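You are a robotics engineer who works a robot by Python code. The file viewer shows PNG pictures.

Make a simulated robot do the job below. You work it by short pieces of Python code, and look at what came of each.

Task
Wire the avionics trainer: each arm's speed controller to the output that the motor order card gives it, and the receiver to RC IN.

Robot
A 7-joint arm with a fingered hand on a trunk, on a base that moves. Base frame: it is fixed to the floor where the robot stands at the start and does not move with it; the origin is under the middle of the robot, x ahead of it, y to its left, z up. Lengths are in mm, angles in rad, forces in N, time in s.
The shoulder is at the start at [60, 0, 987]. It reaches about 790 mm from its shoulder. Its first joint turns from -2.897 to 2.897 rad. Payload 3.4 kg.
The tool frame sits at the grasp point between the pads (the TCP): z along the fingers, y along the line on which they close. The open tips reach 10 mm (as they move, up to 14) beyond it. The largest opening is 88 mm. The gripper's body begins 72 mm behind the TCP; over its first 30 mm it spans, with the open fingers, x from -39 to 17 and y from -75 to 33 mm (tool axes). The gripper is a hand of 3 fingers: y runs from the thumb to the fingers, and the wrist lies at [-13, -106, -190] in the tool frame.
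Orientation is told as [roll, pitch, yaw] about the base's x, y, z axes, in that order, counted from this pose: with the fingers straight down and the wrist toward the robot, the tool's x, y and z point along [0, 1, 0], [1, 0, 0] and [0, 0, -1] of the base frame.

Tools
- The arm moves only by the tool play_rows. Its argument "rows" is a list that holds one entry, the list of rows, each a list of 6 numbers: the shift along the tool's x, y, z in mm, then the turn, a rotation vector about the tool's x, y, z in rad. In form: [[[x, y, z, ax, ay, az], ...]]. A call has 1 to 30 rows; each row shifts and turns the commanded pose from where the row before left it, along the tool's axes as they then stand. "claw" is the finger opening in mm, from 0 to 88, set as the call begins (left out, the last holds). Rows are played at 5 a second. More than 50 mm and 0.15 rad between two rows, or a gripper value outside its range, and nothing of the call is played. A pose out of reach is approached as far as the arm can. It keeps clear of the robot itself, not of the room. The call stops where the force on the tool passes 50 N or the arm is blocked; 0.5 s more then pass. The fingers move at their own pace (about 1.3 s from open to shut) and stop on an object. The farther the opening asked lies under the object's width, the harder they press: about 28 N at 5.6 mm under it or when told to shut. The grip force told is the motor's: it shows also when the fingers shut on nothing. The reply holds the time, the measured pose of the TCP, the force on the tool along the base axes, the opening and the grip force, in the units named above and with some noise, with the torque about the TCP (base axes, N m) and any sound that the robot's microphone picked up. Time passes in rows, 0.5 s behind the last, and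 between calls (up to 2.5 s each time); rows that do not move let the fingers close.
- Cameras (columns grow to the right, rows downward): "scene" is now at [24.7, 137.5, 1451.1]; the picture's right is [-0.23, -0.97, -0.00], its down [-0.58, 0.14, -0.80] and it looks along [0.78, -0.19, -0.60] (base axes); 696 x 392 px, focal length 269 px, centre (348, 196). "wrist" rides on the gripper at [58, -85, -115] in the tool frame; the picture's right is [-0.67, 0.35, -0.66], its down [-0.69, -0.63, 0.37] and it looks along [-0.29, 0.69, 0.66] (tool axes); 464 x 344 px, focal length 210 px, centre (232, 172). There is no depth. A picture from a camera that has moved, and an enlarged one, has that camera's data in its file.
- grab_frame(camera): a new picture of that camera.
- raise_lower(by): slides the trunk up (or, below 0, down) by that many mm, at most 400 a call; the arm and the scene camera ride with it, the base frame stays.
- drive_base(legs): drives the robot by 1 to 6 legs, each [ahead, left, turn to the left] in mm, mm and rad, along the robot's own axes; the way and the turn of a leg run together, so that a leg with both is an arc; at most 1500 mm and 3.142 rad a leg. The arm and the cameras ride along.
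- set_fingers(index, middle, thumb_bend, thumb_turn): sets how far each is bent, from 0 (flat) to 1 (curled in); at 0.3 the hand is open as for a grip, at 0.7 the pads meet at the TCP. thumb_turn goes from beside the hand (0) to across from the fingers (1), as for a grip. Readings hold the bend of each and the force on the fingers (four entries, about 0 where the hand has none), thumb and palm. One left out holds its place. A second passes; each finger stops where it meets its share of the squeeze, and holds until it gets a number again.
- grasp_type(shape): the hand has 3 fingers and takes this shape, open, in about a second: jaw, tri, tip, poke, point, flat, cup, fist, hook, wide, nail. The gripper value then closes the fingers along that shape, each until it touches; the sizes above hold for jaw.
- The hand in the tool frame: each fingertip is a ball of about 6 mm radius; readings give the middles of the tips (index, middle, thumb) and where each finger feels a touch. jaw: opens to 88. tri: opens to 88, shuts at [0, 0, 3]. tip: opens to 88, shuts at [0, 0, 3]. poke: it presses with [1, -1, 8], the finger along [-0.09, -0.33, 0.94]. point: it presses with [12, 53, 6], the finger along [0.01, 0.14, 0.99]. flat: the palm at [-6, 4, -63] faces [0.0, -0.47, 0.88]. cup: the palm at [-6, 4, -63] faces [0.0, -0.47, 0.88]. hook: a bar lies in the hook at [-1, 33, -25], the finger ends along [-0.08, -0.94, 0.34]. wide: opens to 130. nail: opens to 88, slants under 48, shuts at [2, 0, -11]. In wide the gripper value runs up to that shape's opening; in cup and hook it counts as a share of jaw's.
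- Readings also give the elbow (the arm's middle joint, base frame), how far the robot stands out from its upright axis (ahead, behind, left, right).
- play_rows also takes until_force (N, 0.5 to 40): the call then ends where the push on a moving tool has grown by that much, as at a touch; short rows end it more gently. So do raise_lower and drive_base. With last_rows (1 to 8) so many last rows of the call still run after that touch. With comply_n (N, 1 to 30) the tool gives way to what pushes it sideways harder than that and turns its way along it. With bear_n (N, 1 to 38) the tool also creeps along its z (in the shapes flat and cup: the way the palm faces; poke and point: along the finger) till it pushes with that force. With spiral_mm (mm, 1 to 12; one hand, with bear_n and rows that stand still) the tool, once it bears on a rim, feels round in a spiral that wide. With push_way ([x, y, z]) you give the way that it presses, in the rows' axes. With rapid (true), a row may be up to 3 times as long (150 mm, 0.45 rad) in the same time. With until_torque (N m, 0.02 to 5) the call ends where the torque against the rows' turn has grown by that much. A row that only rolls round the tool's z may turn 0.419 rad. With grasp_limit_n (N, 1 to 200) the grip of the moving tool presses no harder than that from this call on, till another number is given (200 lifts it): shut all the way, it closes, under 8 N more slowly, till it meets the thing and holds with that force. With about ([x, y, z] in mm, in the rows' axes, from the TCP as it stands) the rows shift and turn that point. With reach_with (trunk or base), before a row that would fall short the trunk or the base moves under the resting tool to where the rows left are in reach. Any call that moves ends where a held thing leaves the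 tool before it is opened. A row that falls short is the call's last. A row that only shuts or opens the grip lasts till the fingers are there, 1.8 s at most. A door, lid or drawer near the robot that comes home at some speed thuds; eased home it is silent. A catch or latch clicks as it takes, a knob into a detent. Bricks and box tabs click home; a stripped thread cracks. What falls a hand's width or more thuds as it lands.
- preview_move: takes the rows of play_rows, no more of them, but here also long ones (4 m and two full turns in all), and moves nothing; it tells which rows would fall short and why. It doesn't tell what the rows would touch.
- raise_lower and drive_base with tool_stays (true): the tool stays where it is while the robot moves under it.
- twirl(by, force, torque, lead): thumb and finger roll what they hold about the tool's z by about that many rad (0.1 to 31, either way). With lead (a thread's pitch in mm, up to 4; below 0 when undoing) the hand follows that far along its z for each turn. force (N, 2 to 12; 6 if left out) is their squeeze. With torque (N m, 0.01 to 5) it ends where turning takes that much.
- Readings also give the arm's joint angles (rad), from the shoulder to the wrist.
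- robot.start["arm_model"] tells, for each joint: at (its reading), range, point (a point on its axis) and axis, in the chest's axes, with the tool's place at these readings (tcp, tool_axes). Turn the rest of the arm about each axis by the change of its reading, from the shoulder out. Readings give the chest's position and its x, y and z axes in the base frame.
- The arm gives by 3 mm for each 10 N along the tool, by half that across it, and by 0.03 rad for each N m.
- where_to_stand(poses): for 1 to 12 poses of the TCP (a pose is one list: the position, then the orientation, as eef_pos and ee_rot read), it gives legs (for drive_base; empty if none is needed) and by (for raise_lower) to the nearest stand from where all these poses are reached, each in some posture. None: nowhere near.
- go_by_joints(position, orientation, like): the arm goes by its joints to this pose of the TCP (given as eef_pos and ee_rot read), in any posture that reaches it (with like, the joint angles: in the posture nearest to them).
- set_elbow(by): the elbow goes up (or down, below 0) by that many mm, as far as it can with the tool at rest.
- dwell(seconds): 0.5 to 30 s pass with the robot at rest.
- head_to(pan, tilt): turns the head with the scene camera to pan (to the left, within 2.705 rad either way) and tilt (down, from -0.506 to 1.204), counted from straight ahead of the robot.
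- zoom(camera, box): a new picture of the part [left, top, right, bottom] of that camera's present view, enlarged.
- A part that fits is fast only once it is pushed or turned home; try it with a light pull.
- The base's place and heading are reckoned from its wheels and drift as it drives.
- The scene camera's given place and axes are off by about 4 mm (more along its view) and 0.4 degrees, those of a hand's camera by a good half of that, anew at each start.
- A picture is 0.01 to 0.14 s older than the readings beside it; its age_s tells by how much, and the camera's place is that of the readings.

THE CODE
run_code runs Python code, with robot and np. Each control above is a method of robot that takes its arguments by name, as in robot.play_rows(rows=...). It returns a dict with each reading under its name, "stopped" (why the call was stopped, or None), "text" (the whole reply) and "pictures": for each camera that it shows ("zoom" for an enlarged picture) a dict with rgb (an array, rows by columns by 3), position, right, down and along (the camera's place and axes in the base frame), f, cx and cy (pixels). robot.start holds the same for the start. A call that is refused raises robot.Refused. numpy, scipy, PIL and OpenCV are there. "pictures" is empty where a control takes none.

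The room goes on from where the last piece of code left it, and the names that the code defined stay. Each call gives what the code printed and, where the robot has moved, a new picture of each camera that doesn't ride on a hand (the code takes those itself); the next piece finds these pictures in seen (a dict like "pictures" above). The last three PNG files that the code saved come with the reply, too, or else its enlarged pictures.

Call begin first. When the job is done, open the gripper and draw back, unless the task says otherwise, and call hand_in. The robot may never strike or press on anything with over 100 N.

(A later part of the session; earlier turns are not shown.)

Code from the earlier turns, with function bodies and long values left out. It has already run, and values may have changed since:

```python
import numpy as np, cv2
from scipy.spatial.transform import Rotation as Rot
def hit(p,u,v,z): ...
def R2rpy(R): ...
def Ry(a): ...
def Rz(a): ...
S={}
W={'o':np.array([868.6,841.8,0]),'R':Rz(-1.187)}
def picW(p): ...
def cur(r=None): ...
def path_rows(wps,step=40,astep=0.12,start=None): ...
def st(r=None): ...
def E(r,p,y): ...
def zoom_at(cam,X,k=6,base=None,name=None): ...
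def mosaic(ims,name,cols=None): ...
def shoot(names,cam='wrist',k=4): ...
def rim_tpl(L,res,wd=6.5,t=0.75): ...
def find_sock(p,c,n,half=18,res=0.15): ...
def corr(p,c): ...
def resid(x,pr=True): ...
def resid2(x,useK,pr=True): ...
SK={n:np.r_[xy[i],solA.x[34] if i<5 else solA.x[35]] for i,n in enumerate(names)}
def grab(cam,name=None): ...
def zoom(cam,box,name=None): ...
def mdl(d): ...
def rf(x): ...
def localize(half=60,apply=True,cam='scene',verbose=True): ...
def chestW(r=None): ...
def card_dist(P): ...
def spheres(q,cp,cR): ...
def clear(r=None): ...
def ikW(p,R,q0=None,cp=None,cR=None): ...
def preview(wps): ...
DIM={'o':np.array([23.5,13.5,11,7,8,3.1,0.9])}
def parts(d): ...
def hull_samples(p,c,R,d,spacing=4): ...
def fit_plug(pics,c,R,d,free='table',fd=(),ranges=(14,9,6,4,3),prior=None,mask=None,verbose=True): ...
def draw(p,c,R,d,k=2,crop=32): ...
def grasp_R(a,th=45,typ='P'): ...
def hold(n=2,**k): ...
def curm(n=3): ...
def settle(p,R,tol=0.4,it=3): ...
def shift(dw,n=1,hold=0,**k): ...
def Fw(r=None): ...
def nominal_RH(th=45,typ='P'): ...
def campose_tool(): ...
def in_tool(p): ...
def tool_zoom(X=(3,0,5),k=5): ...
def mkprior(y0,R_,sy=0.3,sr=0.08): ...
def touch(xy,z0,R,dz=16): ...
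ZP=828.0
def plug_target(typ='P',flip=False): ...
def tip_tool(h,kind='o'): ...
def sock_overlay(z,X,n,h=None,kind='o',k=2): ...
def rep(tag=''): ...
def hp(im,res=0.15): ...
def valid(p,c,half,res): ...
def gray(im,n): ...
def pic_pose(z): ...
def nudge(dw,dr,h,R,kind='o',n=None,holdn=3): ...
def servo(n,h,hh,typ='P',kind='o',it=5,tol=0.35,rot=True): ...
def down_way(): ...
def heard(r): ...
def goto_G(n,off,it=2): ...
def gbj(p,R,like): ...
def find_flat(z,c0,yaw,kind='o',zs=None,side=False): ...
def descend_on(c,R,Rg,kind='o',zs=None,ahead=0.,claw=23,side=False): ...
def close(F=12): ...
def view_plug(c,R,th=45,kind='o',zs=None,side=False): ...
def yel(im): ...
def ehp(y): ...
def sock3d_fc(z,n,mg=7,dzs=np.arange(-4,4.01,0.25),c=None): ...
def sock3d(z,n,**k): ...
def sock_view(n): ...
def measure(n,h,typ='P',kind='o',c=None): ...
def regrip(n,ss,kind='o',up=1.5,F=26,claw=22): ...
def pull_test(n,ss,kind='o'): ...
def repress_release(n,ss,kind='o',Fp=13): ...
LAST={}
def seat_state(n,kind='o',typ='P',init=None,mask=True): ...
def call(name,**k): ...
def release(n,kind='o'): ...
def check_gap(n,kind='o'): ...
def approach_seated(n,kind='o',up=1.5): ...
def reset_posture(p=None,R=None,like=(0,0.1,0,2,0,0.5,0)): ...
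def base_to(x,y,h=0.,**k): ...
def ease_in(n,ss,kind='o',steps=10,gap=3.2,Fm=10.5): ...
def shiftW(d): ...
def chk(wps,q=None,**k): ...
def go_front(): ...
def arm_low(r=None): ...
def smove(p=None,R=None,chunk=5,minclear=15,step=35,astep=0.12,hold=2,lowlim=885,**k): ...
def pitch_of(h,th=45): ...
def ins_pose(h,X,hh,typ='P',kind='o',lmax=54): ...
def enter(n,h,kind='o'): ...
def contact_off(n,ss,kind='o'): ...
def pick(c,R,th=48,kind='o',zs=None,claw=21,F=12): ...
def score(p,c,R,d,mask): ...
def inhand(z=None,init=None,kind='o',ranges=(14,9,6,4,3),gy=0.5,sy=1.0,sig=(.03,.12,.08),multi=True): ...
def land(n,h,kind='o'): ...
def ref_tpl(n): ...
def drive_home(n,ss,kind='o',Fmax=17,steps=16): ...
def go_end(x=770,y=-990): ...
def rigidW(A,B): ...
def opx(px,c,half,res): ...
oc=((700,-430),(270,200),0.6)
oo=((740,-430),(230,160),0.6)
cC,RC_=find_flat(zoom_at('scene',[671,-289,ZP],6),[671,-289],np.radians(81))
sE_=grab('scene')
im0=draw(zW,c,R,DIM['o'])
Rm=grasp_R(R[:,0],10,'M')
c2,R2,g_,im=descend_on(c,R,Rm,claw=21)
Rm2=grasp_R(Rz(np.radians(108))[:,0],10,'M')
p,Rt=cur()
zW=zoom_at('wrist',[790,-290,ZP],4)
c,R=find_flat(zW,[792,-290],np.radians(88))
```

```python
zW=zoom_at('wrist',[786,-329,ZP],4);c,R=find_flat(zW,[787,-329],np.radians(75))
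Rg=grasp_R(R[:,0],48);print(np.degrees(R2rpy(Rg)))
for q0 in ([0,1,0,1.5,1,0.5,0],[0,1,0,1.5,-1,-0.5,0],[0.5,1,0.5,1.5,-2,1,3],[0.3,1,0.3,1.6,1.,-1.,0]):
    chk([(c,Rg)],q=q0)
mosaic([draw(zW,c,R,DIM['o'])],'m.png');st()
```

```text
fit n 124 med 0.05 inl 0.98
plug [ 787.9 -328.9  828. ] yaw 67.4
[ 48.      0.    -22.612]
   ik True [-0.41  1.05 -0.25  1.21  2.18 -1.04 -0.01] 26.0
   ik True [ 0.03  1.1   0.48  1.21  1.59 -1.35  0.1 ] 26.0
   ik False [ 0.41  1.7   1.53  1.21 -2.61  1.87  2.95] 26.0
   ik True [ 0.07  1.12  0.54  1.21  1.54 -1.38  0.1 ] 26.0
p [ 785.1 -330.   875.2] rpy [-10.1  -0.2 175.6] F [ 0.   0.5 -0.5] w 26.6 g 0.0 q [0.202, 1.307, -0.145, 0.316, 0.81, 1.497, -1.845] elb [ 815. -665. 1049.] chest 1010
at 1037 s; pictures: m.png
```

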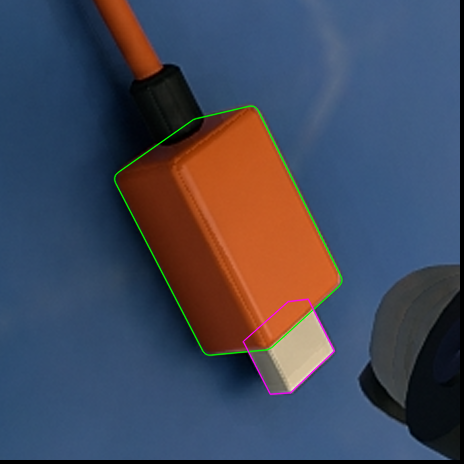

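```python
smove([790,-420,960],grasp_R([0,1,0],10,'M'));smove([800,-520,1150],E(0,0,130));st()
Ph=np.array([820,-430,1130.]);Rh=grasp_R(R[:,0],60)
q,ok=ikW(Ph,Rh,[0.1,0.5,0.3,1.5,1.6,-1.3,0.1]);print(q,ok)
chk([([805,-400,1000],Rg),(c-Rg[:,2]*65+[0,0,40],Rg),(c,Rg)],q=q)
r=gbj(Ph,Rh,q);st();print(clear())
```

```text
p [ 800.6 -519.1 1152.1] rpy [ -0.1  -0.2 130.1] F [ 0.   0.  -0.5] w 26.6 g 0.2 q [0.101, 0.028, -0.253, 1.428, 0.574, 1.363, -1.08] elb [ 775. -877. 1273.] chest 1012
[ 0.1    0.178  0.418  1.675  1.868 -1.35  -0.137] True
   ik True [ 0.07  0.48  0.42  1.61  1.88 -1.34 -0.08] 71.0
   ik True [-0.04  0.76  0.39  1.47  1.78 -1.36  0.08] 18.0
   ik True [-0.06  1.08  0.33  1.19  1.7  -1.29  0.09] 26.0
p [ 820.6 -430.2 1130. ] rpy [ 59.9  -0.1 -22.5] F [ 0.2 -1.5 -0.4] w 26.6 g 0.1 q [0.007, 0.169, 0.311, 1.676, 1.887, -1.333, -0.143] elb [ 751. -843. 1262.] chest 1012
(141, 15)
at 1045 s; pictures: scene
```

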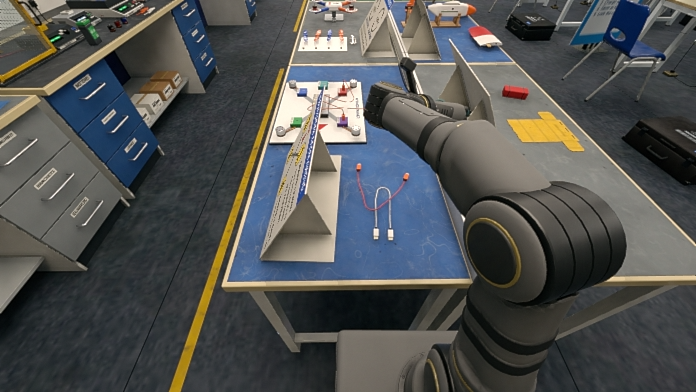

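```python
hold(2,claw=21)
smove(c+[30,-30,170],Rg);st();print(clear())
smove(c+[22,-28,80],Rg,step=15);st();print(clear())
smove(c+[5,-30,32],Rg,step=15,hold=3);st();print(clear())
zW=zoom_at('wrist',c,4);c,R=find_flat(zW,c,np.radians(67.4));im0=draw(zW,c,R,DIM['o']);Rg=grasp_R(R[:,0],48)
c2,R2,g_,im=descend_on(c,R,Rg,claw=21,ahead=2.5);print(clear())
mosaic([im0,im],'m.png')
```

```text
p [ 818.7 -358.2  997.5] rpy [ 47.7  -0.1 -22.8] F [-0.5 -0.6  0.2] w 21.1 g 0.0 q [0.051, 0.623, 0.37, 1.381, 1.864, -1.337, -0.183] elb [ 757. -739. 1203.] chest 1011
(83, 15)
p [ 809.6 -355.4  908.4] rpy [ 48.4   0.1 -22.4] F [-0.2 -0.5  0.3] w 21.1 g 0.1 q [0.005, 0.777, 0.328, 1.44, 1.775, -1.267, 0.035] elb [ 751. -711. 1175.] chest 1011
(57, 15)
p [ 791.8 -359.5  860.1] rpy [ 48.2   0.1 -22.4] F [-0.9 -0.4  0.5] w 21.1 g 0.1 q [-0.042, 0.878, 0.312, 1.44, 1.738, -1.264, 0.148] elb [ 741. -697. 1152.] chest 1011
(35, 15)
fit n 119 med 0.05 inl 1.0
plug [ 784.6 -327.   828. ] yaw 67.2
STOPPED play_rows stopped in row 19: the force on the tool changed by as much as was ask
down F [-0.4  0.5  1.5] [0.1, 0.0, 0.0, 0.1, 1.6, 0.0] z 829.5 aim 830.3
grasp in plug [1.9 4.8 6.9] plug [ 790.3 -326.5  821.8] q 0.06 yaw err -2.0
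(24, 15)
at 1060 s; pictures: scene, m.png
```

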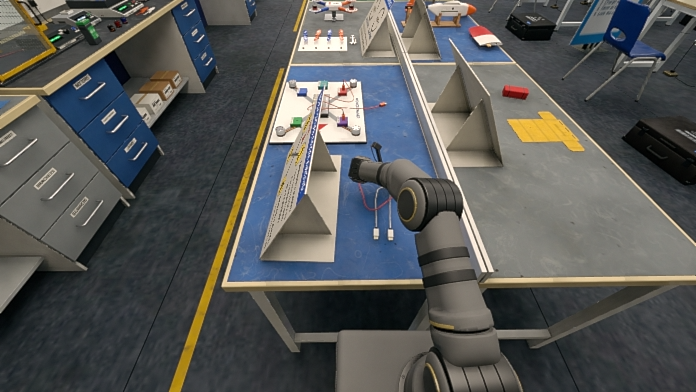

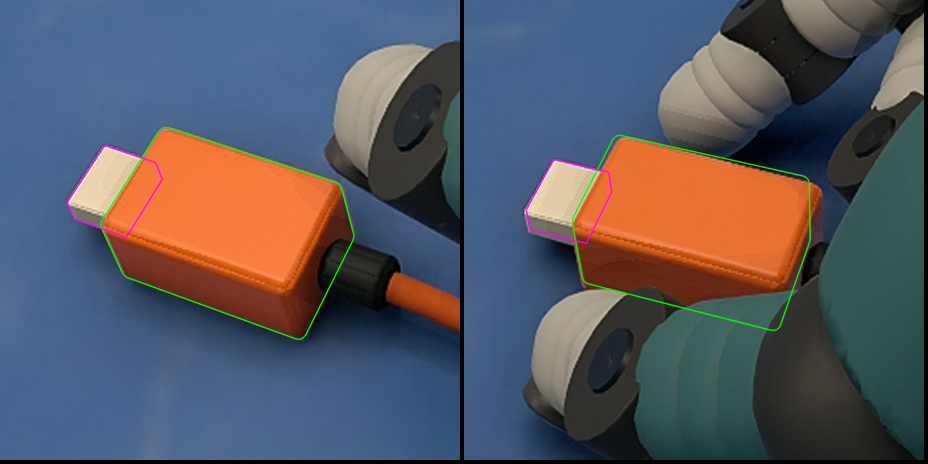

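```python
close(12);shift([6,0,25],n=3,hold=2);st()
h=inhand(init=(np.array([-2,.5,1.5]),nominal_RH()@Ry(.05)));ims=[draw(in_tool(h[2]),h[0],h[1],DIM['o'])]
smove([815,-350,960],E(50,0,-15),step=20,astep=0.08);st();print(clear())
smove([805,-390,1080],E(70,0,10),step=20,astep=0.1);st();print(clear())
chk([([790,-430,1180],E(100,0,50)),([770,-470,1280],E(130,0,90))])
h=inhand(None,h[:2]);ims.append(draw(in_tool(h[2]),h[0],h[1],DIM['o']))
mosaic(ims,'m.png')
```

```text
closed 11.5 [4.3, 0.0, 0.0, 0.0, 4.2, 0.0]
p [ 791.8 -325.   853.8] rpy [ 47.8  -0.3 -23.1] F [ 0.5  0.7 -0.4] w 11.5 g 5.3 q [-0.059, 1.021, 0.311, 1.189, 1.751, -1.29, 0.026] elb [ 734. -681. 1120.] chest 1011
inhand c [-3.8 -1.5  1.1] grasp in plug [ 3.7 -2.1  1.7] rot [ 0.5 -0.4  1.2] score [(0.045, -1.5), (0.046, -1.5), (0.048, -1.4), (0.054, -1.3)] g 5.3
p [ 814.7 -351.8  961.5] rpy [ 50.    0.3 -15. ] F [0. 0. 0.] w 12.2 g 5.5 q [0.073, 0.6, 0.349, 1.555, 1.744, -1.145, -0.061] elb [ 764. -746. 1210.] chest 1011
(84, 15)
p [ 806.  -389.8 1080.6] rpy [70.2 -0.1 10.1] F [-0.1  0.4 -0.3] w 12.2 g 5.1 q [0.208, 0.059, 0.298, 2.075, 1.208, -0.614, 0.38] elb [ 759. -869. 1271.] chest 1011
(154, 15)
   ik True [ 0.1  -0.03 -0.24  2.17 -0.75 -0.88  2.29] 251.0
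   ik False [ 0.39  0.18 -0.02  1.87 -0.93 -1.53  2.95] 246.0
inhand c [-4.1 -1.2  1.9] grasp in plug [ 3.5 -1.8  2. ] rot [-0.3 -7.   2.7] score [(0.083, -1.2), (0.084, -1.1), (0.084, -1.1), (0.084, -1.0)] g 5.1
at 1070 s; pictures: scene, m.png
```

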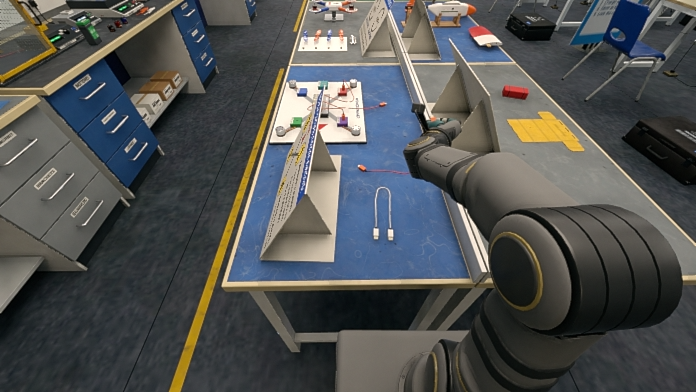

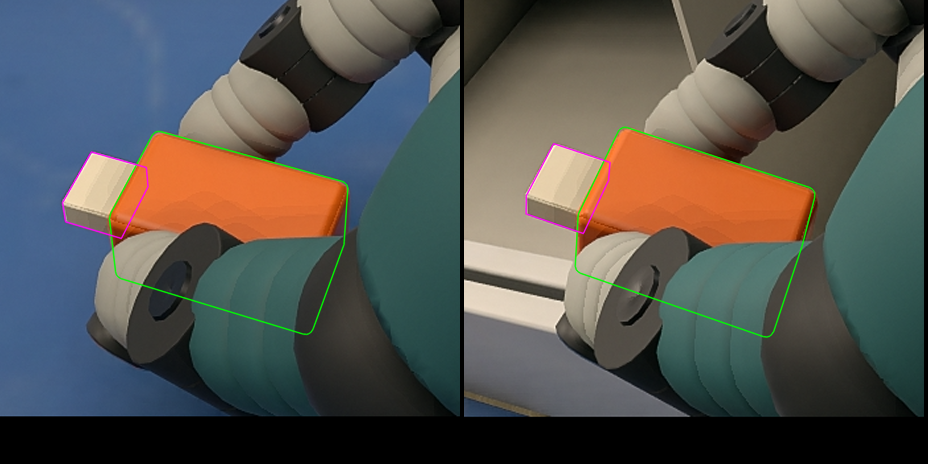

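```python
for wps in ([([790,-420,1170],E(75,0,55)),([770,-450,1230],E(90,0,90)),([760,-470,1285],E(135,0,90))],
            [([790,-400,1190],E(110,0,10)),([780,-420,1285],E(140,0,10))],
            [([790,-400,1190],E(110,0,10)),([780,-420,1285],E(140,0,10)),([760,-450,1285],E(140,0,90))]):
    rows=path_rows(wps,step=60,astep=0.3);print(len(rows),robot.preview_move(rows=[rows])['text'][:300])
    q=S['r']['joint angles'];p,R_=cur();out=[]
    for P,Rr in wps:
        for t in np.linspace(.2,1,5):
            q,ok=ikW(p+(np.array(P)-p)*t,R_@Rot.from_rotvec(t*Rot.from_matrix(R_.T@Rr).as_rotvec()).as_matrix(),q)
        print('  ',ok,q.round(2));p,R_=np.array(P,float),Rr
```

```text
9 every row is in reach
fingertips at the last pose, as now bent (base frame): [[728.0, -43.0, 1287.0], [729.0, -74.0, 1245.0], [707.0, -51.0, 1286.0]]
   True [-0.2  -0.06 -0.57  1.94 -1.52 -0.64  2.72]
   True [-0.01  0.32 -0.63  1.53 -1.38 -1.57  2.93]
   False [ 0.48  0.16  0.15  1.92 -0.85 -1.51  2.95]
5 every row is in reach
fingertips at the last pose, as now bent (base frame): [[780.0, -53.0, 1287.0], [753.0, -58.0, 1243.0], [768.0, -34.0, 1286.0]]
   True [ 0.18  0.1   0.33  2.1   0.69 -1.1   1.19]
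   True [ 0.14  0.23  0.35  1.89  0.6  -1.47  1.42]
10 every row is in reach
fingertips at the last pose, as now bent (base frame): [[747.0, -35.0, 1287.0], [747.0, -63.0, 1243.0], [726.0, -44.0, 1286.0]]
   True [ 0.18  0.1   0.33  2.1   0.69 -1.1   1.19]
   True [ 0.14  0.23  0.35  1.89  0.6  -1.47  1.42]
   False [ 0.6   0.24  0.33  1.87 -0.79 -1.47  2.95]
at 1071 s; pictures: scene
```

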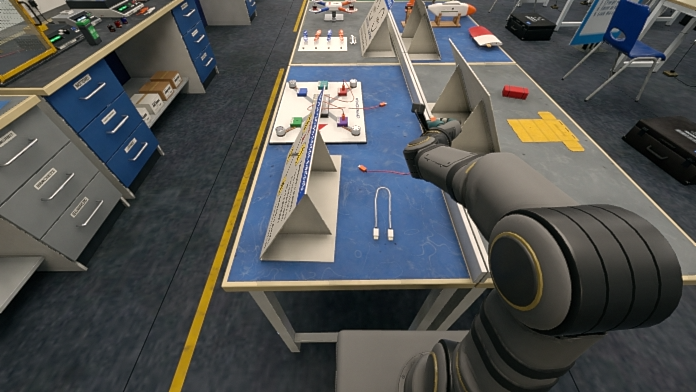

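```python
smove([770,-400,1190],E(110,0,10),step=20,astep=0.1)
smove([765,-430,1290],E(150,0,10),step=20,astep=0.1);st()
h=inhand(None,h[:2])
chk([([765,-500,1300],E(170,0,10))])
smove([765,-500,1300],E(168,0,10),step=20,astep=0.1);st()
for i in range(3):
    call('dwell',seconds=3);h=inhand(None,h[:2])
    if pitch_of(h)>5:break
mosaic([draw(in_tool(h[2]),h[0],h[1],DIM['o']),grab('wrist')['rgb']],'m.png')
```

```text
p [ 763.7 -429.3 1290.5] rpy [149.7  -0.1   9.8] F [ 0.4 -0.1 -0.2] w 12.3 g 5.7 q [0.084, 0.323, 0.351, 1.799, 0.586, -1.649, 1.477] elb [ 758. -802. 1249.] chest 1011
inhand c [-4.8  0.3  3. ] grasp in plug [ 3.4 -0.4  3.4] rot [ 0.1 -5.3  3.1] score [(0.101, 0.3), (0.101, 0.1), (0.102, 0.1), (0.102, 0.1)] g 5.7
   ik False [ 0.01  0.32  0.29  1.84  0.62 -1.96  1.71] 82.0
p [ 764.8 -501.3 1300.3] rpy [168.   -0.2  10.3] F [-0.1  0.3 -0.4] w 12.3 g 5.5 q [0.075, 0.295, 0.365, 1.869, 0.604, -1.948, 1.684] elb [ 755. -810. 1251.] chest 1011
inhand c [-4.7  1.6  4.4] grasp in plug [2.  1.  4.7] rot [-1.1  0.3  2.3] score [(0.073, 1.6), (0.074, 1.6), (0.075, 1.5), (0.077, 1.4)] g 5.1
inhand c [-4.8  1.7  4.4] grasp in plug [2.  1.  4.8] rot [-0.7  0.7  2.4] score [(0.089, 1.7), (0.09, 1.7), (0.09, 1.6), (0.09, 1.8)] g 5.3
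inhand c [-4.4  1.4  4.6] grasp in plug [1.6 0.8 4.7] rot [-0.2  0.7  0.9] score [(0.103, 1.4), (0.104, 1.4), (0.105, 1.4), (0.106, 1.5)] g 5.3
at 1095 s; pictures: scene, m.png
```

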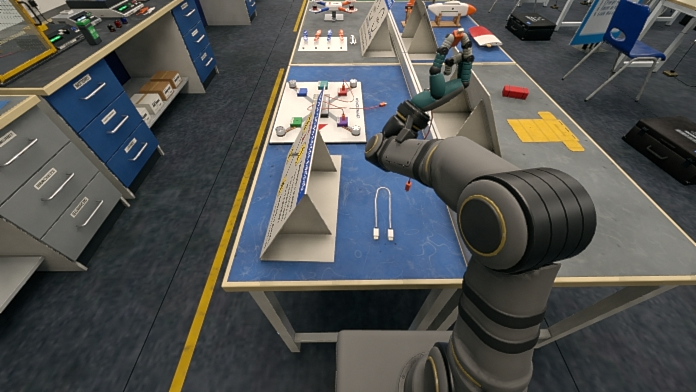

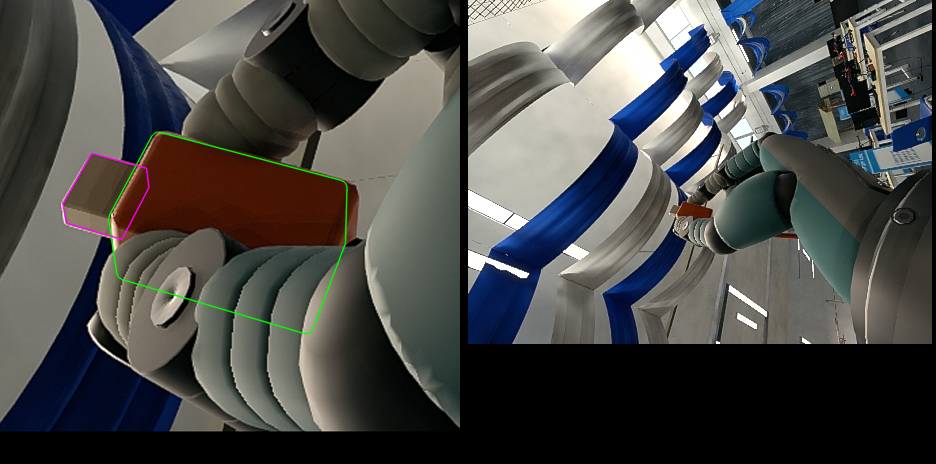

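```python
TM=np.zeros((344,464),np.uint8);cv2.fillPoly(TM,[np.array([(170,205),(181,176),(215,164),(255,160),(285,180),(366,180),(370,140),(383,90),(405,30),(464,0),(464,344),(300,344),(163,270)])],1)
smove([765,-490,1300],E(142,0,10),step=20,astep=0.1)
go_front()
res=localize(half=80);print(chestW()[0])
h=inhand(None,h[:2]);st()
p,R_=cur()
rows=path_rows([([p[0],p[1]+60,1310],E(138,0,-40)),([p[0],p[1]+110,1315],E(130,0,0))],step=60,astep=0.3);print(robot.preview_move(rows=[rows])['text'][:300])
```

```text
base [  760. -1227.  1011.] 1.568
base [ -211. -1218.  1011.] 0.021
base [-215.  147. 1011.] 0.001
p [ 273.8  140.  1300.2] rpy [142.    0.2 -79.8] F [-0.6 -0.2 -0.2] w 12.0 g 5.3 q [0.106, -0.014, 0.365, 2.121, 0.703, -1.51, 1.442] elb [-127.  152. 1272.] chest 1011
loc n 7 / 7 rot -0.0348 shift at FC [ 37.7 -44.9] rms 0.42
[-174.715  125.617 1010.7  ]
inhand c [-4.9 -0.3  2. ] grasp in plug [ 4.  -1.3  2.8] rot [-0.6 -4.9  7.6] score [(0.113, -0.3), (0.114, -0.4), (0.114, -0.2), (0.119, -1.1)] g 5.3
p [ 313.6  102.3 1300.2] rpy [142.    0.2 -81.8] F [-0.6 -0.2 -0.2] w 12.0 g 5.3 q [0.106, -0.014, 0.365, 2.121, 0.703, -1.51, 1.442] elb [ -87.  128. 1272.] chest 1011
every row is in reach
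fingertips at the last pose, as now bent (base frame): [[1200.0, 673.0, 1317.0], [1165.0, 670.0, 1277.0], [1191.0, 693.0, 1315.0]]
at 1118 s; pictures: scene, 2057_zoom.png, 2058_zoom.png, 2059_zoom.png
```

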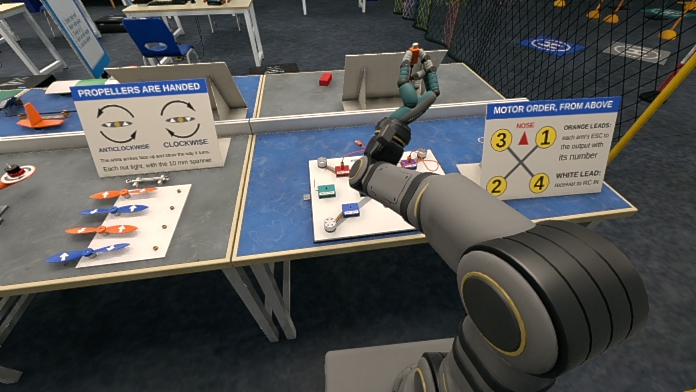

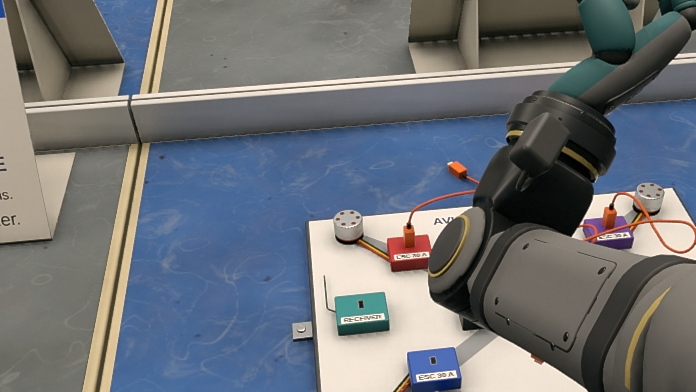

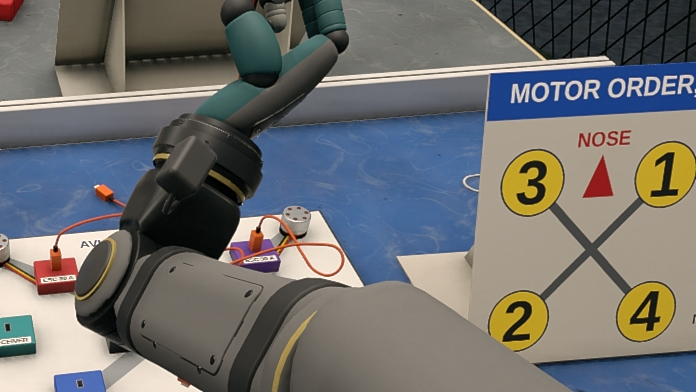

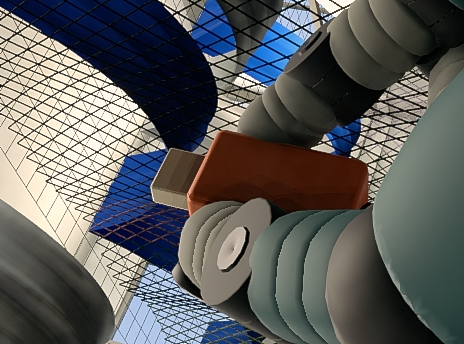

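```python
r=call('raise_lower',by=60)
smove([320,200,1345],E(138,0,-45),step=20,astep=0.1);st()
smove([330,290,1330],E(130,0,-5),step=20,astep=0.1);st();print(arm_low(),clear())
base_to(55,120);localize();st();print(arm_low(),clear())
h=inhand(None,h[:2])
```

```text
p [ 319.7  200.1 1345.2] rpy [138.1   0.  -45. ] F [-0.7 -0.1 -0.7] w 11.9 g 5.3 q [0.086, -0.127, 0.351, 2.246, 0.274, -1.215, 1.925] elb [-114.  132. 1331.] chest 1068
p [ 329.8  290.3 1330.1] rpy [129.8   0.   -5.1] F [0.2 0.2 0.7] w 10.8 g 5.3 q [0.112, 0.037, 0.274, 2.066, -0.536, -1.197, 2.562] elb [ -68.  122. 1325.] chest 1068
2000 (463, 15)
base [  52.  120. 1068.] -0.003
loc n 9 / 12 rot -0.0011 shift at FC [0.  0.8] rms 0.13
p [ 550.4  303.8 1329.8] rpy [129.8   0.1  -3.4] F [ 1.1  0.4 -0.5] w 10.8 g 5.6 q [0.112, 0.037, 0.274, 2.066, -0.534, -1.197, 2.562] elb [ 156.  124. 1326.] chest 1068
1149.6341182840893 (373, 15)
inhand c [-4.3 -0.9  1.9] grasp in plug [ 3.4 -1.7  2.6] rot [-1.   0.6  4.7] score [(0.151, -0.9), (0.151, -1.0), (0.152, -0.9), (0.152, -0.9)] g 5.6
at 1132 s; pictures: scene, 2084_zoom.png, 2085_zoom.png, 2086_zoom.png
```

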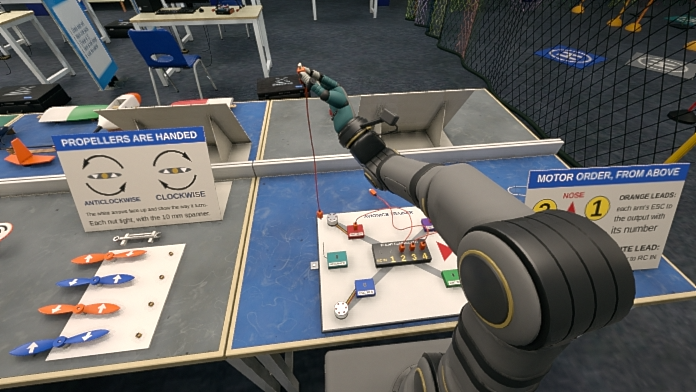

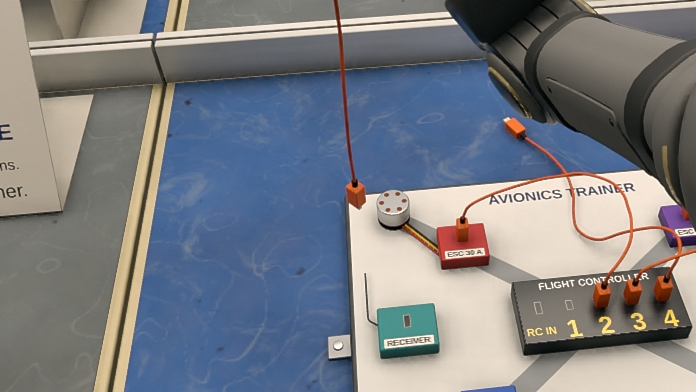

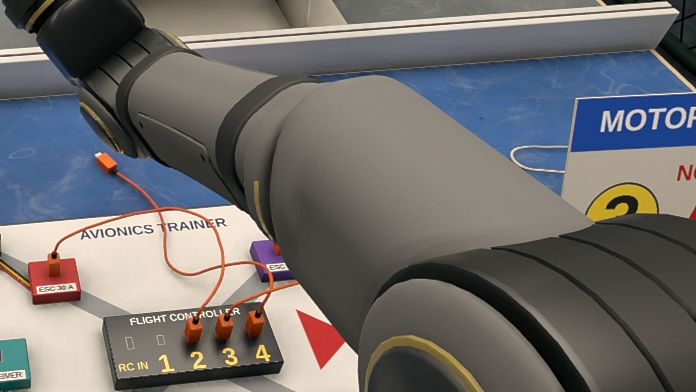

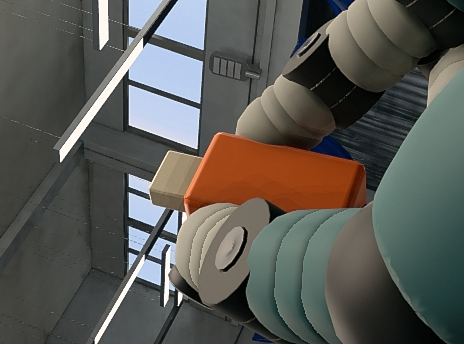

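```python
wps=[([745,255,1300],E(120,0,0)),([742,252,1205],E(100,0,0)),([680,222,1170],E(75,0,0)),([600,185,1110],E(40,0,0)),([530,150,1035],E(0,0,0)),([482,120,950],E(-45,0,1.4)),([478,115,875],E(-50,0,1.4))]
rows=path_rows(wps,step=80,astep=0.3);print(len(rows),robot.preview_move(rows=[rows])['text'][:600])
def simpath(wps,q=None):
    q=S['r']['joint angles'] if q is None else q;p,R_=cur()
    for P,Rr in wps:
        for t in np.linspace(.1,1,10):
            q,ok=ikW(p+(np.array(P)-p)*t,R_@Rot.from_rotvec(t*Rot.from_matrix(R_.T@Rr).as_rotvec()).as_matrix(),q)
        print('  ',ok,q.round(2));p,R_=np.array(P,float),Rr
simpath(wps)
print('alt');wps2=[([745,255,1300],E(125,0,-50)),([742,252,1205],E(100,0,-55)),([680,222,1170],E(70,0,-55)),([600,185,1110],E(35,0,-45)),([530,150,1035],E(0,0,-20))]+wps[-2:]
simpath(wps2);print(robot.preview_move(rows=[path_rows(wps2,step=80,astep=0.3)])['text'][:600])
```

```text
17 every row is in reach
fingertips at the last pose, as now bent (base frame): [[1178.0, 482.0, 873.0], [1203.0, 507.0, 913.0], [1168.0, 502.0, 874.0]]
   True [ 0.11  0.83  0.14  0.93 -1.05 -1.03  2.95]
   True [ 0.11  0.85  0.02  1.01 -1.26 -1.09  2.84]
   True [ 0.08  0.55 -0.14  1.35 -1.57 -1.1   2.72]
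   True [-0.07  0.2  -0.27  1.72 -2.1  -0.86  2.63]
   True [ 1.19 -0.18  1.17  2.09 -2.81 -0.49  2.92]
   True [ 1.35 -1.05  1.61  2.35 -2.66 -0.31  2.95]
   True [ 1.43 -1.31  1.87  2.33 -2.39 -0.22  2.95]
alt
   True [-0.09  0.57  0.24  1.42  0.29 -0.95  1.52]
   True [-0.12  0.46  0.18  1.64  0.45 -0.75  1.2 ]
   True [-0.21  0.14  0.02  1.86  1.11 -0.32  0.34]
   True [-0.17 -0.02  0.    1.93  2.61 -0.45 -1.59]
   True [-0.19 -0.04 -0.01  2.06  2.6  -0.61 -2.25]
   True [-0.32  0.15  0.12  2.35  1.67 -0.88 -1.84]
   True [-0.37  0.46  0.1   2.33  1.44 -0.99 -1.52]
every row is in reach
fingertips at the last pose, as now bent (base frame): [[1177.0, 482.0, 873.0], [1202.0, 507.0, 912.0], [1168.0, 502.0, 874.0]]
at 1132 s; pictures: scene
```

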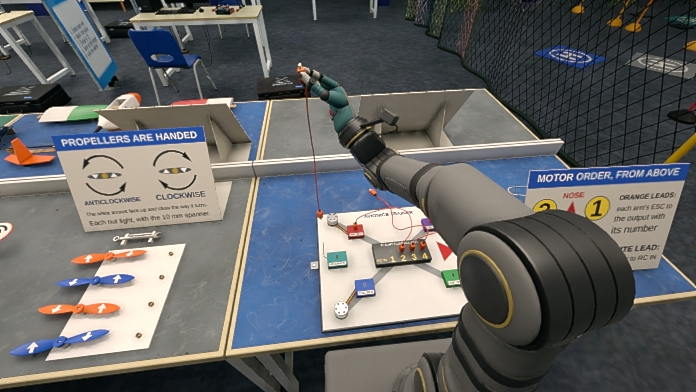

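```python
smove([752,262,1305],E(122,0,0),step=15);call('dwell',seconds=1.5);st()
smove([750,258,1205],E(108,0,0),step=20,astep=0.1);st()
for P,Rr in [([685,225,1160],E(78,0,0)),([605,190,1095],E(40,0,0)),([535,155,1020],E(0,0,0)),([485,122,945],E(-45,0,1.4))]:
    smove(P,Rr,step=22,astep=0.13,hold=0);st()
hold(2)
h=inhand(None,(h[0],h[1]@Ry(-.15)))
mosaic([draw(in_tool(h[2]),h[0],h[1],DIM['o']),grab('wrist')['rgb']],'m.png')
```

```text
p [ 753.2  260.6 1305.1] rpy [122.    0.   -0.1] F [-0.5  0.3 -0.6] w 11.2 g 5.6 q [0.094, 0.878, 0.154, 0.857, -1.031, -0.997, 2.969] elb [ 335.  103. 1210.] chest 1069
p [ 747.6  259.2 1203.8] rpy [108.3   0.3  -0.1] F [0.4 0.1 0.2] w 11.9 g 4.9 q [0.11, 0.902, 0.077, 1.004, -1.145, -1.098, 2.806] elb [ 339.   99. 1203.] chest 1069
p [ 687.2  223.7 1161.8] rpy [77.8 -0.1  0.4] F [-0.5 -0.4 -1.1] w 11.8 g 5.2 q [0.093, 0.595, -0.122, 1.333, -1.515, -1.114, 2.697] elb [ 287.   98. 1265.] chest 1069
p [ 605.   192.  1094.7] rpy [40.  -0.3 -0.4] F [-1.1  0.3  0. ] w 12.3 g 5.3 q [-0.087, 0.222, -0.272, 1.738, -2.059, -0.822, 2.592] elb [ 202.  119. 1317.] chest 1069
p [ 534.9  154.2 1021.2] rpy [-0.1  0.1  0.3] F [ 0.3 -0.3 -0.4] w 10.8 g 5.6 q [-1.511, 0.674, -1.756, 2.093, -1.979, -0.761, 2.34] elb [ 158.  276. 1277.] chest 1068
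p [485.7 122.6 944. ] rpy [-45.    0.1   1.5] F [-0.   0.4  0.1] w 10.8 g 5.5 q [-1.766, 1.33, -1.578, 2.328, -2.075, -0.473, 2.503] elb [  99.  376. 1131.] chest 1068
inhand c [-4.4 -0.7  3.3] grasp in plug [ 2.9 -1.4  3.3] rot [-0.6 -7.4  3.9] score [(0.083, -0.7), (0.084, -0.8), (0.084, -0.7), (0.084, -0.6)] g 5.4
at 1156 s; pictures: scene, m.png
```

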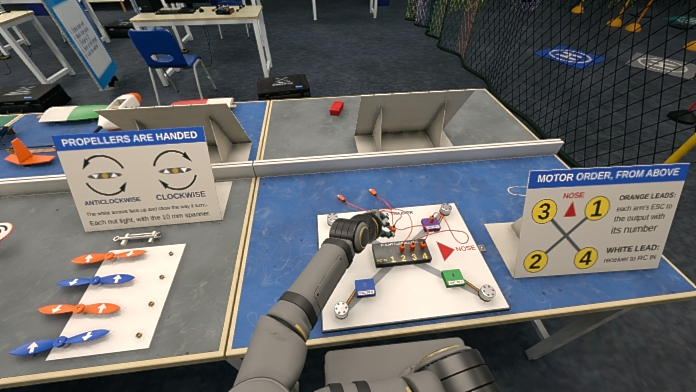

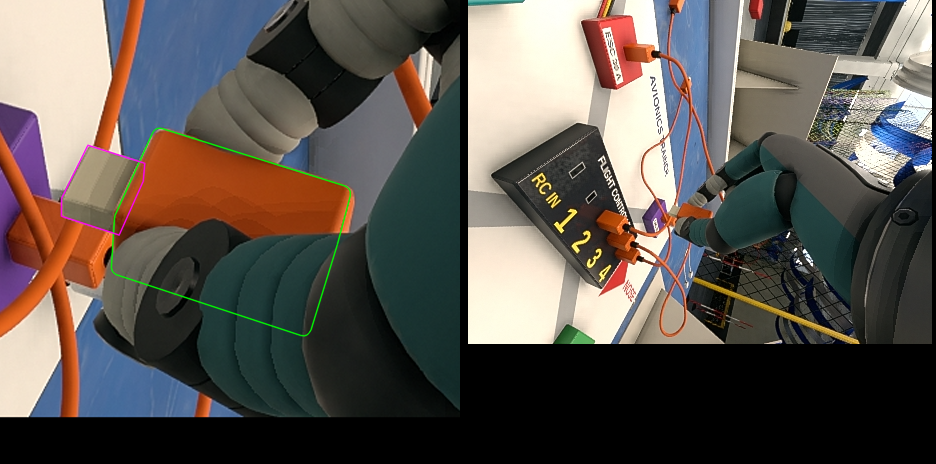

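```python
P,R=ins_pose(h,SK['1'],14);smove(P+[0,6,18],R,step=14,astep=0.08,hold=0);smove(P,R,step=10,astep=0.06);h=inhand(None,h[:2]);st()
e,z,X=servo('1',h,8,it=2,rot=False)
im0=draw(in_tool(h[2]),h[0],h[1],DIM['o'])
ss,e,hc,o=land('1',h)
mosaic([im0,ss['im'],o],'m.png');st();print(S['r']['touch'])
```

```text
inhand c [-4.2 -1.3  1.9] grasp in plug [ 3.4 -2.2  2.1] rot [-0.7 -6.7  5.7] score [(0.111, -1.3), (0.112, -1.3), (0.112, -1.4), (0.112, -1.3)] g 5.3
p [479.6 119.  885.4] rpy [-52.7  -3.8   0.6] F [-0.2  0.4 -0.5] w 12.1 g 5.3 q [-1.831, 1.627, -1.356, 2.321, -1.99, -0.426, 2.738] elb [  80.  380. 1048.] chest 1069
  e [-1.02  1.   15.03] rot [-1.1  2.  -0.7] s 0.97 sock-map [-0.9  1.4  0.8]
  e [0.01 0.73 8.59] rot [-1.   2.  -0.6] s 0.96 sock-map [ 0.3  1.2 -0.8]
  e [0.03 0.72 8.59] rot [-1.   2.  -0.6] s 0.97 sock-map [ 0.3  1.2 -0.8]
  e [ 0.12 -0.79  1.83] rot [-1.   2.  -0.6] s 0.94 sock-map [ 0.4  0.9 -1. ]
  e [-0.53  0.37  1.74] rot [-1.   2.  -0.6] s 0.93 sock-map [-0.   0.3 -0.8]
  e [-0.1   0.15  1.55] rot [-1.   2.  -0.6] s 0.94 sock-map [-0.   0.3 -0.8]
STOPPED play_rows stopped in row 5: the force on the tool changed by as much as was aske
  gap 6.3 c-X [-0.1  0.4 17.9] tilt [-0.9 -0.9 -0.1] G-X [ 2.1  2.4 14.4] s 0.92 q 0.03 F [-0.1  0.7  1.5] g 5.4 []
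p [480.5 117.2 870.1] rpy [-52.6  -3.8   0.6] F [0.2 1.2 1.5] w 10.8 g 5.4 q [-1.819, 1.649, -1.311, 2.304, -1.96, -0.407, 2.758] elb [  85.  381. 1041.] chest 1069
[[0.1, 5.4, 3.2], None, [0.1, -9.2, 2.3]]
at 1166 s; pictures: scene, m.png
```

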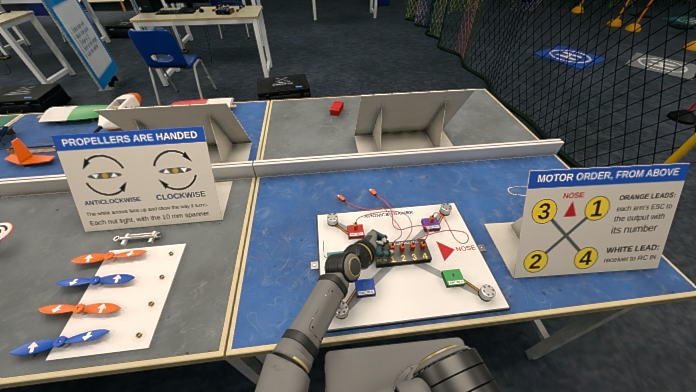

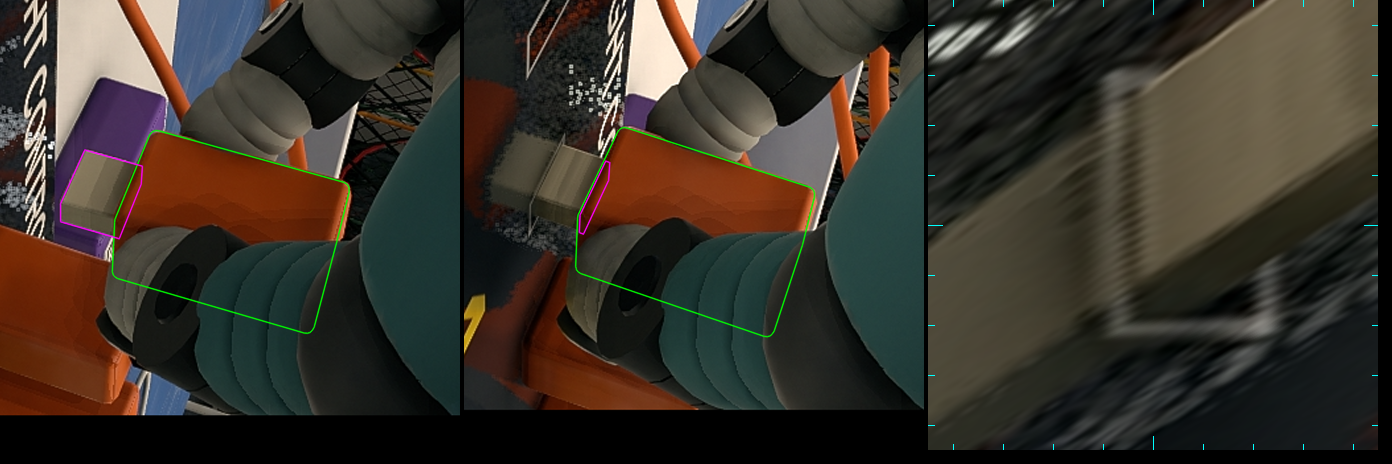

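```python
def ease_in(n,ss,kind='o',steps=10,gap=3.2,Fm=10.5):
    ims=[ss['im']]
    for i in range(steps):
        if ss['F'][2]>Fm or ss['gap']<gap or ss['G'][2]<ss['gap']+5.5:break
        t=np.degrees(Rot.from_matrix(LAST[n][1]@plug_target().T).as_rotvec())
        r=shift([np.clip(-0.15*(t[1]-0.5)+0.08*ss['F'][0],-.7,.7),np.clip(0.22*(t[0]-0.3),-.8,.8),-1.0 if ss['F'][2]<7 else (-0.6 if ss['F'][2]<9 else 0)],hold=3)
        ss=seat_state(n,kind,init=ss['h']);ims.append(ss['im'])
    return ss,ims
shift([-0.4,-0.2,-0.6],hold=3);ss=seat_state('1',init=ss['h'])
ss,ims=ease_in('1',ss,steps=12,gap=3.9)
mosaic([ims[len(ims)//2],ims[-1],ss['z']['rgb']],'m.png');st()
```

```text
gap 6.0 c-X [-0.2  0.4 17.6] tilt [-1.3 -0.8 -0.1] G-X [ 1.7  2.3 13.6] s 0.9 q 0.05 F [0.2 0.6 2.7] g 11.9 []
  gap 6.0 c-X [-0.1  0.9 17.6] tilt [-2.9 -0.7 -0.1] G-X [ 2.   2.6 13.2] s 0.9 q 0.05 F [0.1 0.6 3. ] g 12.2 []
  gap 6.0 c-X [-0.1  0.8 17.6] tilt [-2.4 -0.7 -0.1] G-X [ 2.   2.4 13.1] s 0.91 q 0.05 F [-0.5  0.9  3.2] g 11.4 []
  gap 5.9 c-X [-0.3  0.7 17.5] tilt [-2.4 -0.6 -0.1] G-X [ 2.5  1.5 12.5] s 0.9 q 0.03 F [-0.7  1.7  5.5] g 12.0 []
  gap 5.8 c-X [-0.3  0.5 17.5] tilt [-1.8 -0.7 -0. ] G-X [ 2.4  1.3 12.4] s 0.9 q 0.05 F [-1.2  1.8  6.6] g 11.9 []
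  gap 4.4 c-X [-0.3 -0.8 16. ] tilt [ 2.3 -0.1  0. ] G-X [ 2.   0.7 10.9] s 0.89 q 0.05 F [-0.8  2.4  8.2] g 12.5 []
  gap 4.2 c-X [-0.1  0.4 15.9] tilt [-1.8  0.3  0. ] G-X [ 2.3  1.7 10.6] s 0.89 q 0.04 F [-2.4  2.   8.7] g 11.8 []
few edges
  gap 4.0 c-X [ 0.9  3.5 15.7] tilt [-12.1   2.5  -0.1] G-X [ 1.8  8.5 10.3] s 0.28 q 0.1 F [-1.4  2.6  9.1] g 12.4 []
  gap 3.9 c-X [-0.6 -0.8 15.5] tilt [ 2.4 -1.4 -0. ] G-X [ 1.8  0.4 10.8] s 0.88 q 0.03 F [-1.4  3.4  8. ] g 12.0 []
p [480.4 116.4 866.3] rpy [-52.7  -3.8   0.7] F [-1.   3.2  8.4] w 9.4 g 12.0 q [-1.813, 1.649, -1.295, 2.304, -1.948, -0.393, 2.752] elb [  84.  380. 1035.] chest 1069
at 1175 s; pictures: scene, m.png
```

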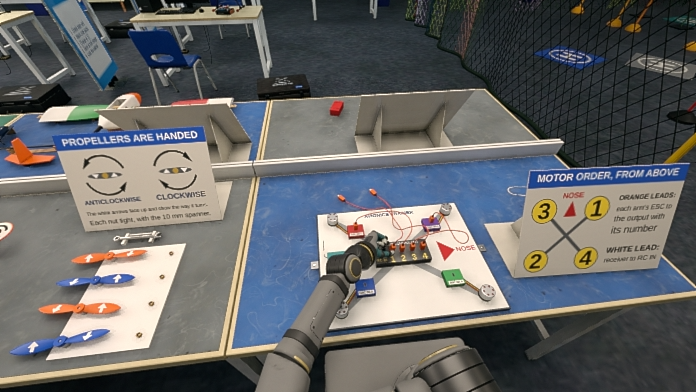

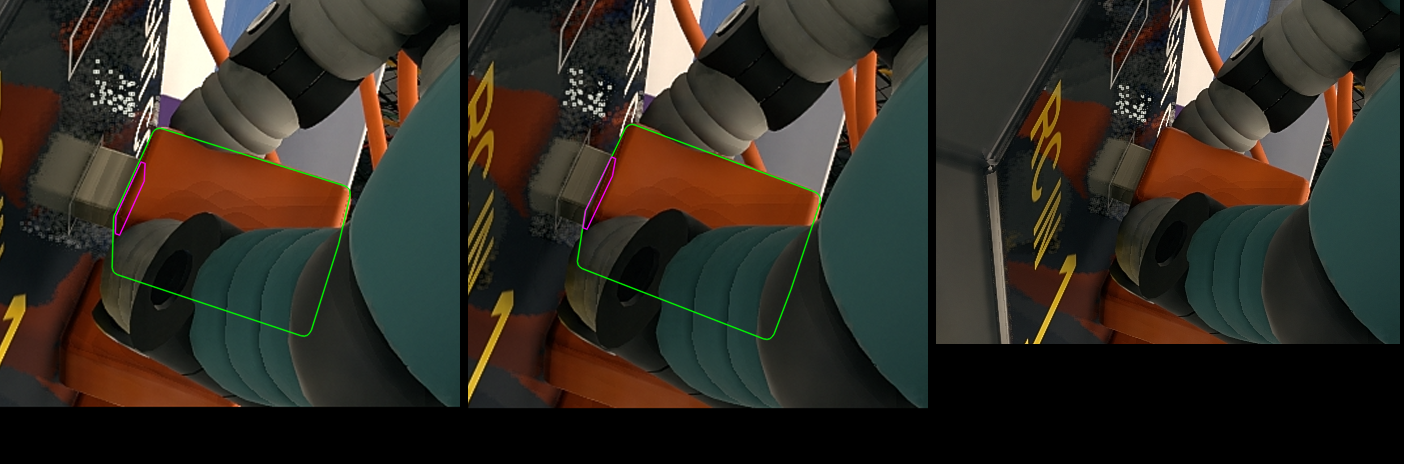

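```python
ss,im=regrip('1',ss)
ss,ims=drive_home('1',ss)
z,im2=release('1')
mosaic([im,ims[-1],im2],'m.png');st()
```

```text
regrip dG [-2.5 -0.4  5. ]
  regrip dG [-0.1  1.   0.4]
  gap 3.8 c-X [-0.6 -1.5 15.5] tilt [ 5.2 -1.7  1.9] G-X [-0.5 -0.9 16.5] s 0.96 q 0.06 F [0.1 0.2 0.3] g 0.1 []
  gap 3.9 c-X [-0.6 -0.8 15.6] tilt [ 3.1 -0.4 -0.1] G-X [-0.4 -0.9 16.4] s 0.97 q 0.03 F [ 0.3 -0.1 -0.2] g 26.1 []
  gap 4.1 c-X [-0.2 -0.3 15.7] tilt [1.6 0.6 0.1] G-X [ 0.  -0.3 15.9] s 0.97 q 0.03 F [ 0.1 -0.5  2.3] g 25.8 []
  gap 4.1 c-X [-0.1 -0.2 15.7] tilt [1.2 0.8 0.3] G-X [-0.1 -0.  15.4] s 0.97 q 0.04 F [ 1.2 -0.4  5.6] g 26.1 []
  gap 4.0 c-X [ 0.4  0.1 15.7] tilt [-0.6  2.6  0.8] G-X [ 0.6  0.4 14.7] s 0.96 q 0.03 F [ 1.4 -0.4  6. ] g 25.9 []
  gap 3.9 c-X [ 0.7  0.2 15.5] tilt [-0.8  3.5  1.1] G-X [ 0.6  0.6 14.3] s 0.96 q 0.04 F [2.  0.1 8. ] g 25.6 []
   >> ['heard: snap'] t 1188.3
  gap 3.2 c-X [ 0.2  0.5 14.9] tilt [-2.6  1.4 -0.1] G-X [ 0.2  0.6 12.6] s 0.96 q 0.03 F [ 1.3 -0.5  6.8] g 26.0 ['heard: snap']
  gap 0.8 c-X [-0.1  0.5 12.4] tilt [-1.6  1.1  0.2] G-X [ 0.4 -0.  11.6] s 0.95 q 0.03 F [-0.4  0.9 10.1] g 25.7 []
  gap 0.6 c-X [ 0.2  0.7 12.3] tilt [-0.6  0.7  1.4] G-X [ 0.4  0.3 11.3] s 0.95 q 0.08 F [-1.2  0.6 11.1] g 26.7 []
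  gap 0.6 c-X [-0.2  0.6 12.3] tilt [-2.1  1.   0.6] G-X [ 0.5  0.  10.9] s 0.95 q 0.05 F [-1.2  2.  14.2] g 26.2 []
  gap 0.6 c-X [-0.   0.6 12.2] tilt [-1.8  0.9  0.3] G-X [ 0.4  0.5 10.6] s 0.95 q 0.02 F [-1.9  1.8 17.3] g 26.4 []
released gap 0.1 0.98 0.05
p [476.6 125.  884.1] rpy [-44.9   0.2   1.3] F [-0.5 -0.6 -0.4] w 23.7 g 0.2 q [-1.765, 1.412, -1.386, 2.344, -1.902, -0.389, 2.524] elb [  97.  379. 1100.] chest 1068
at 1199 s; pictures: scene, m.png
```

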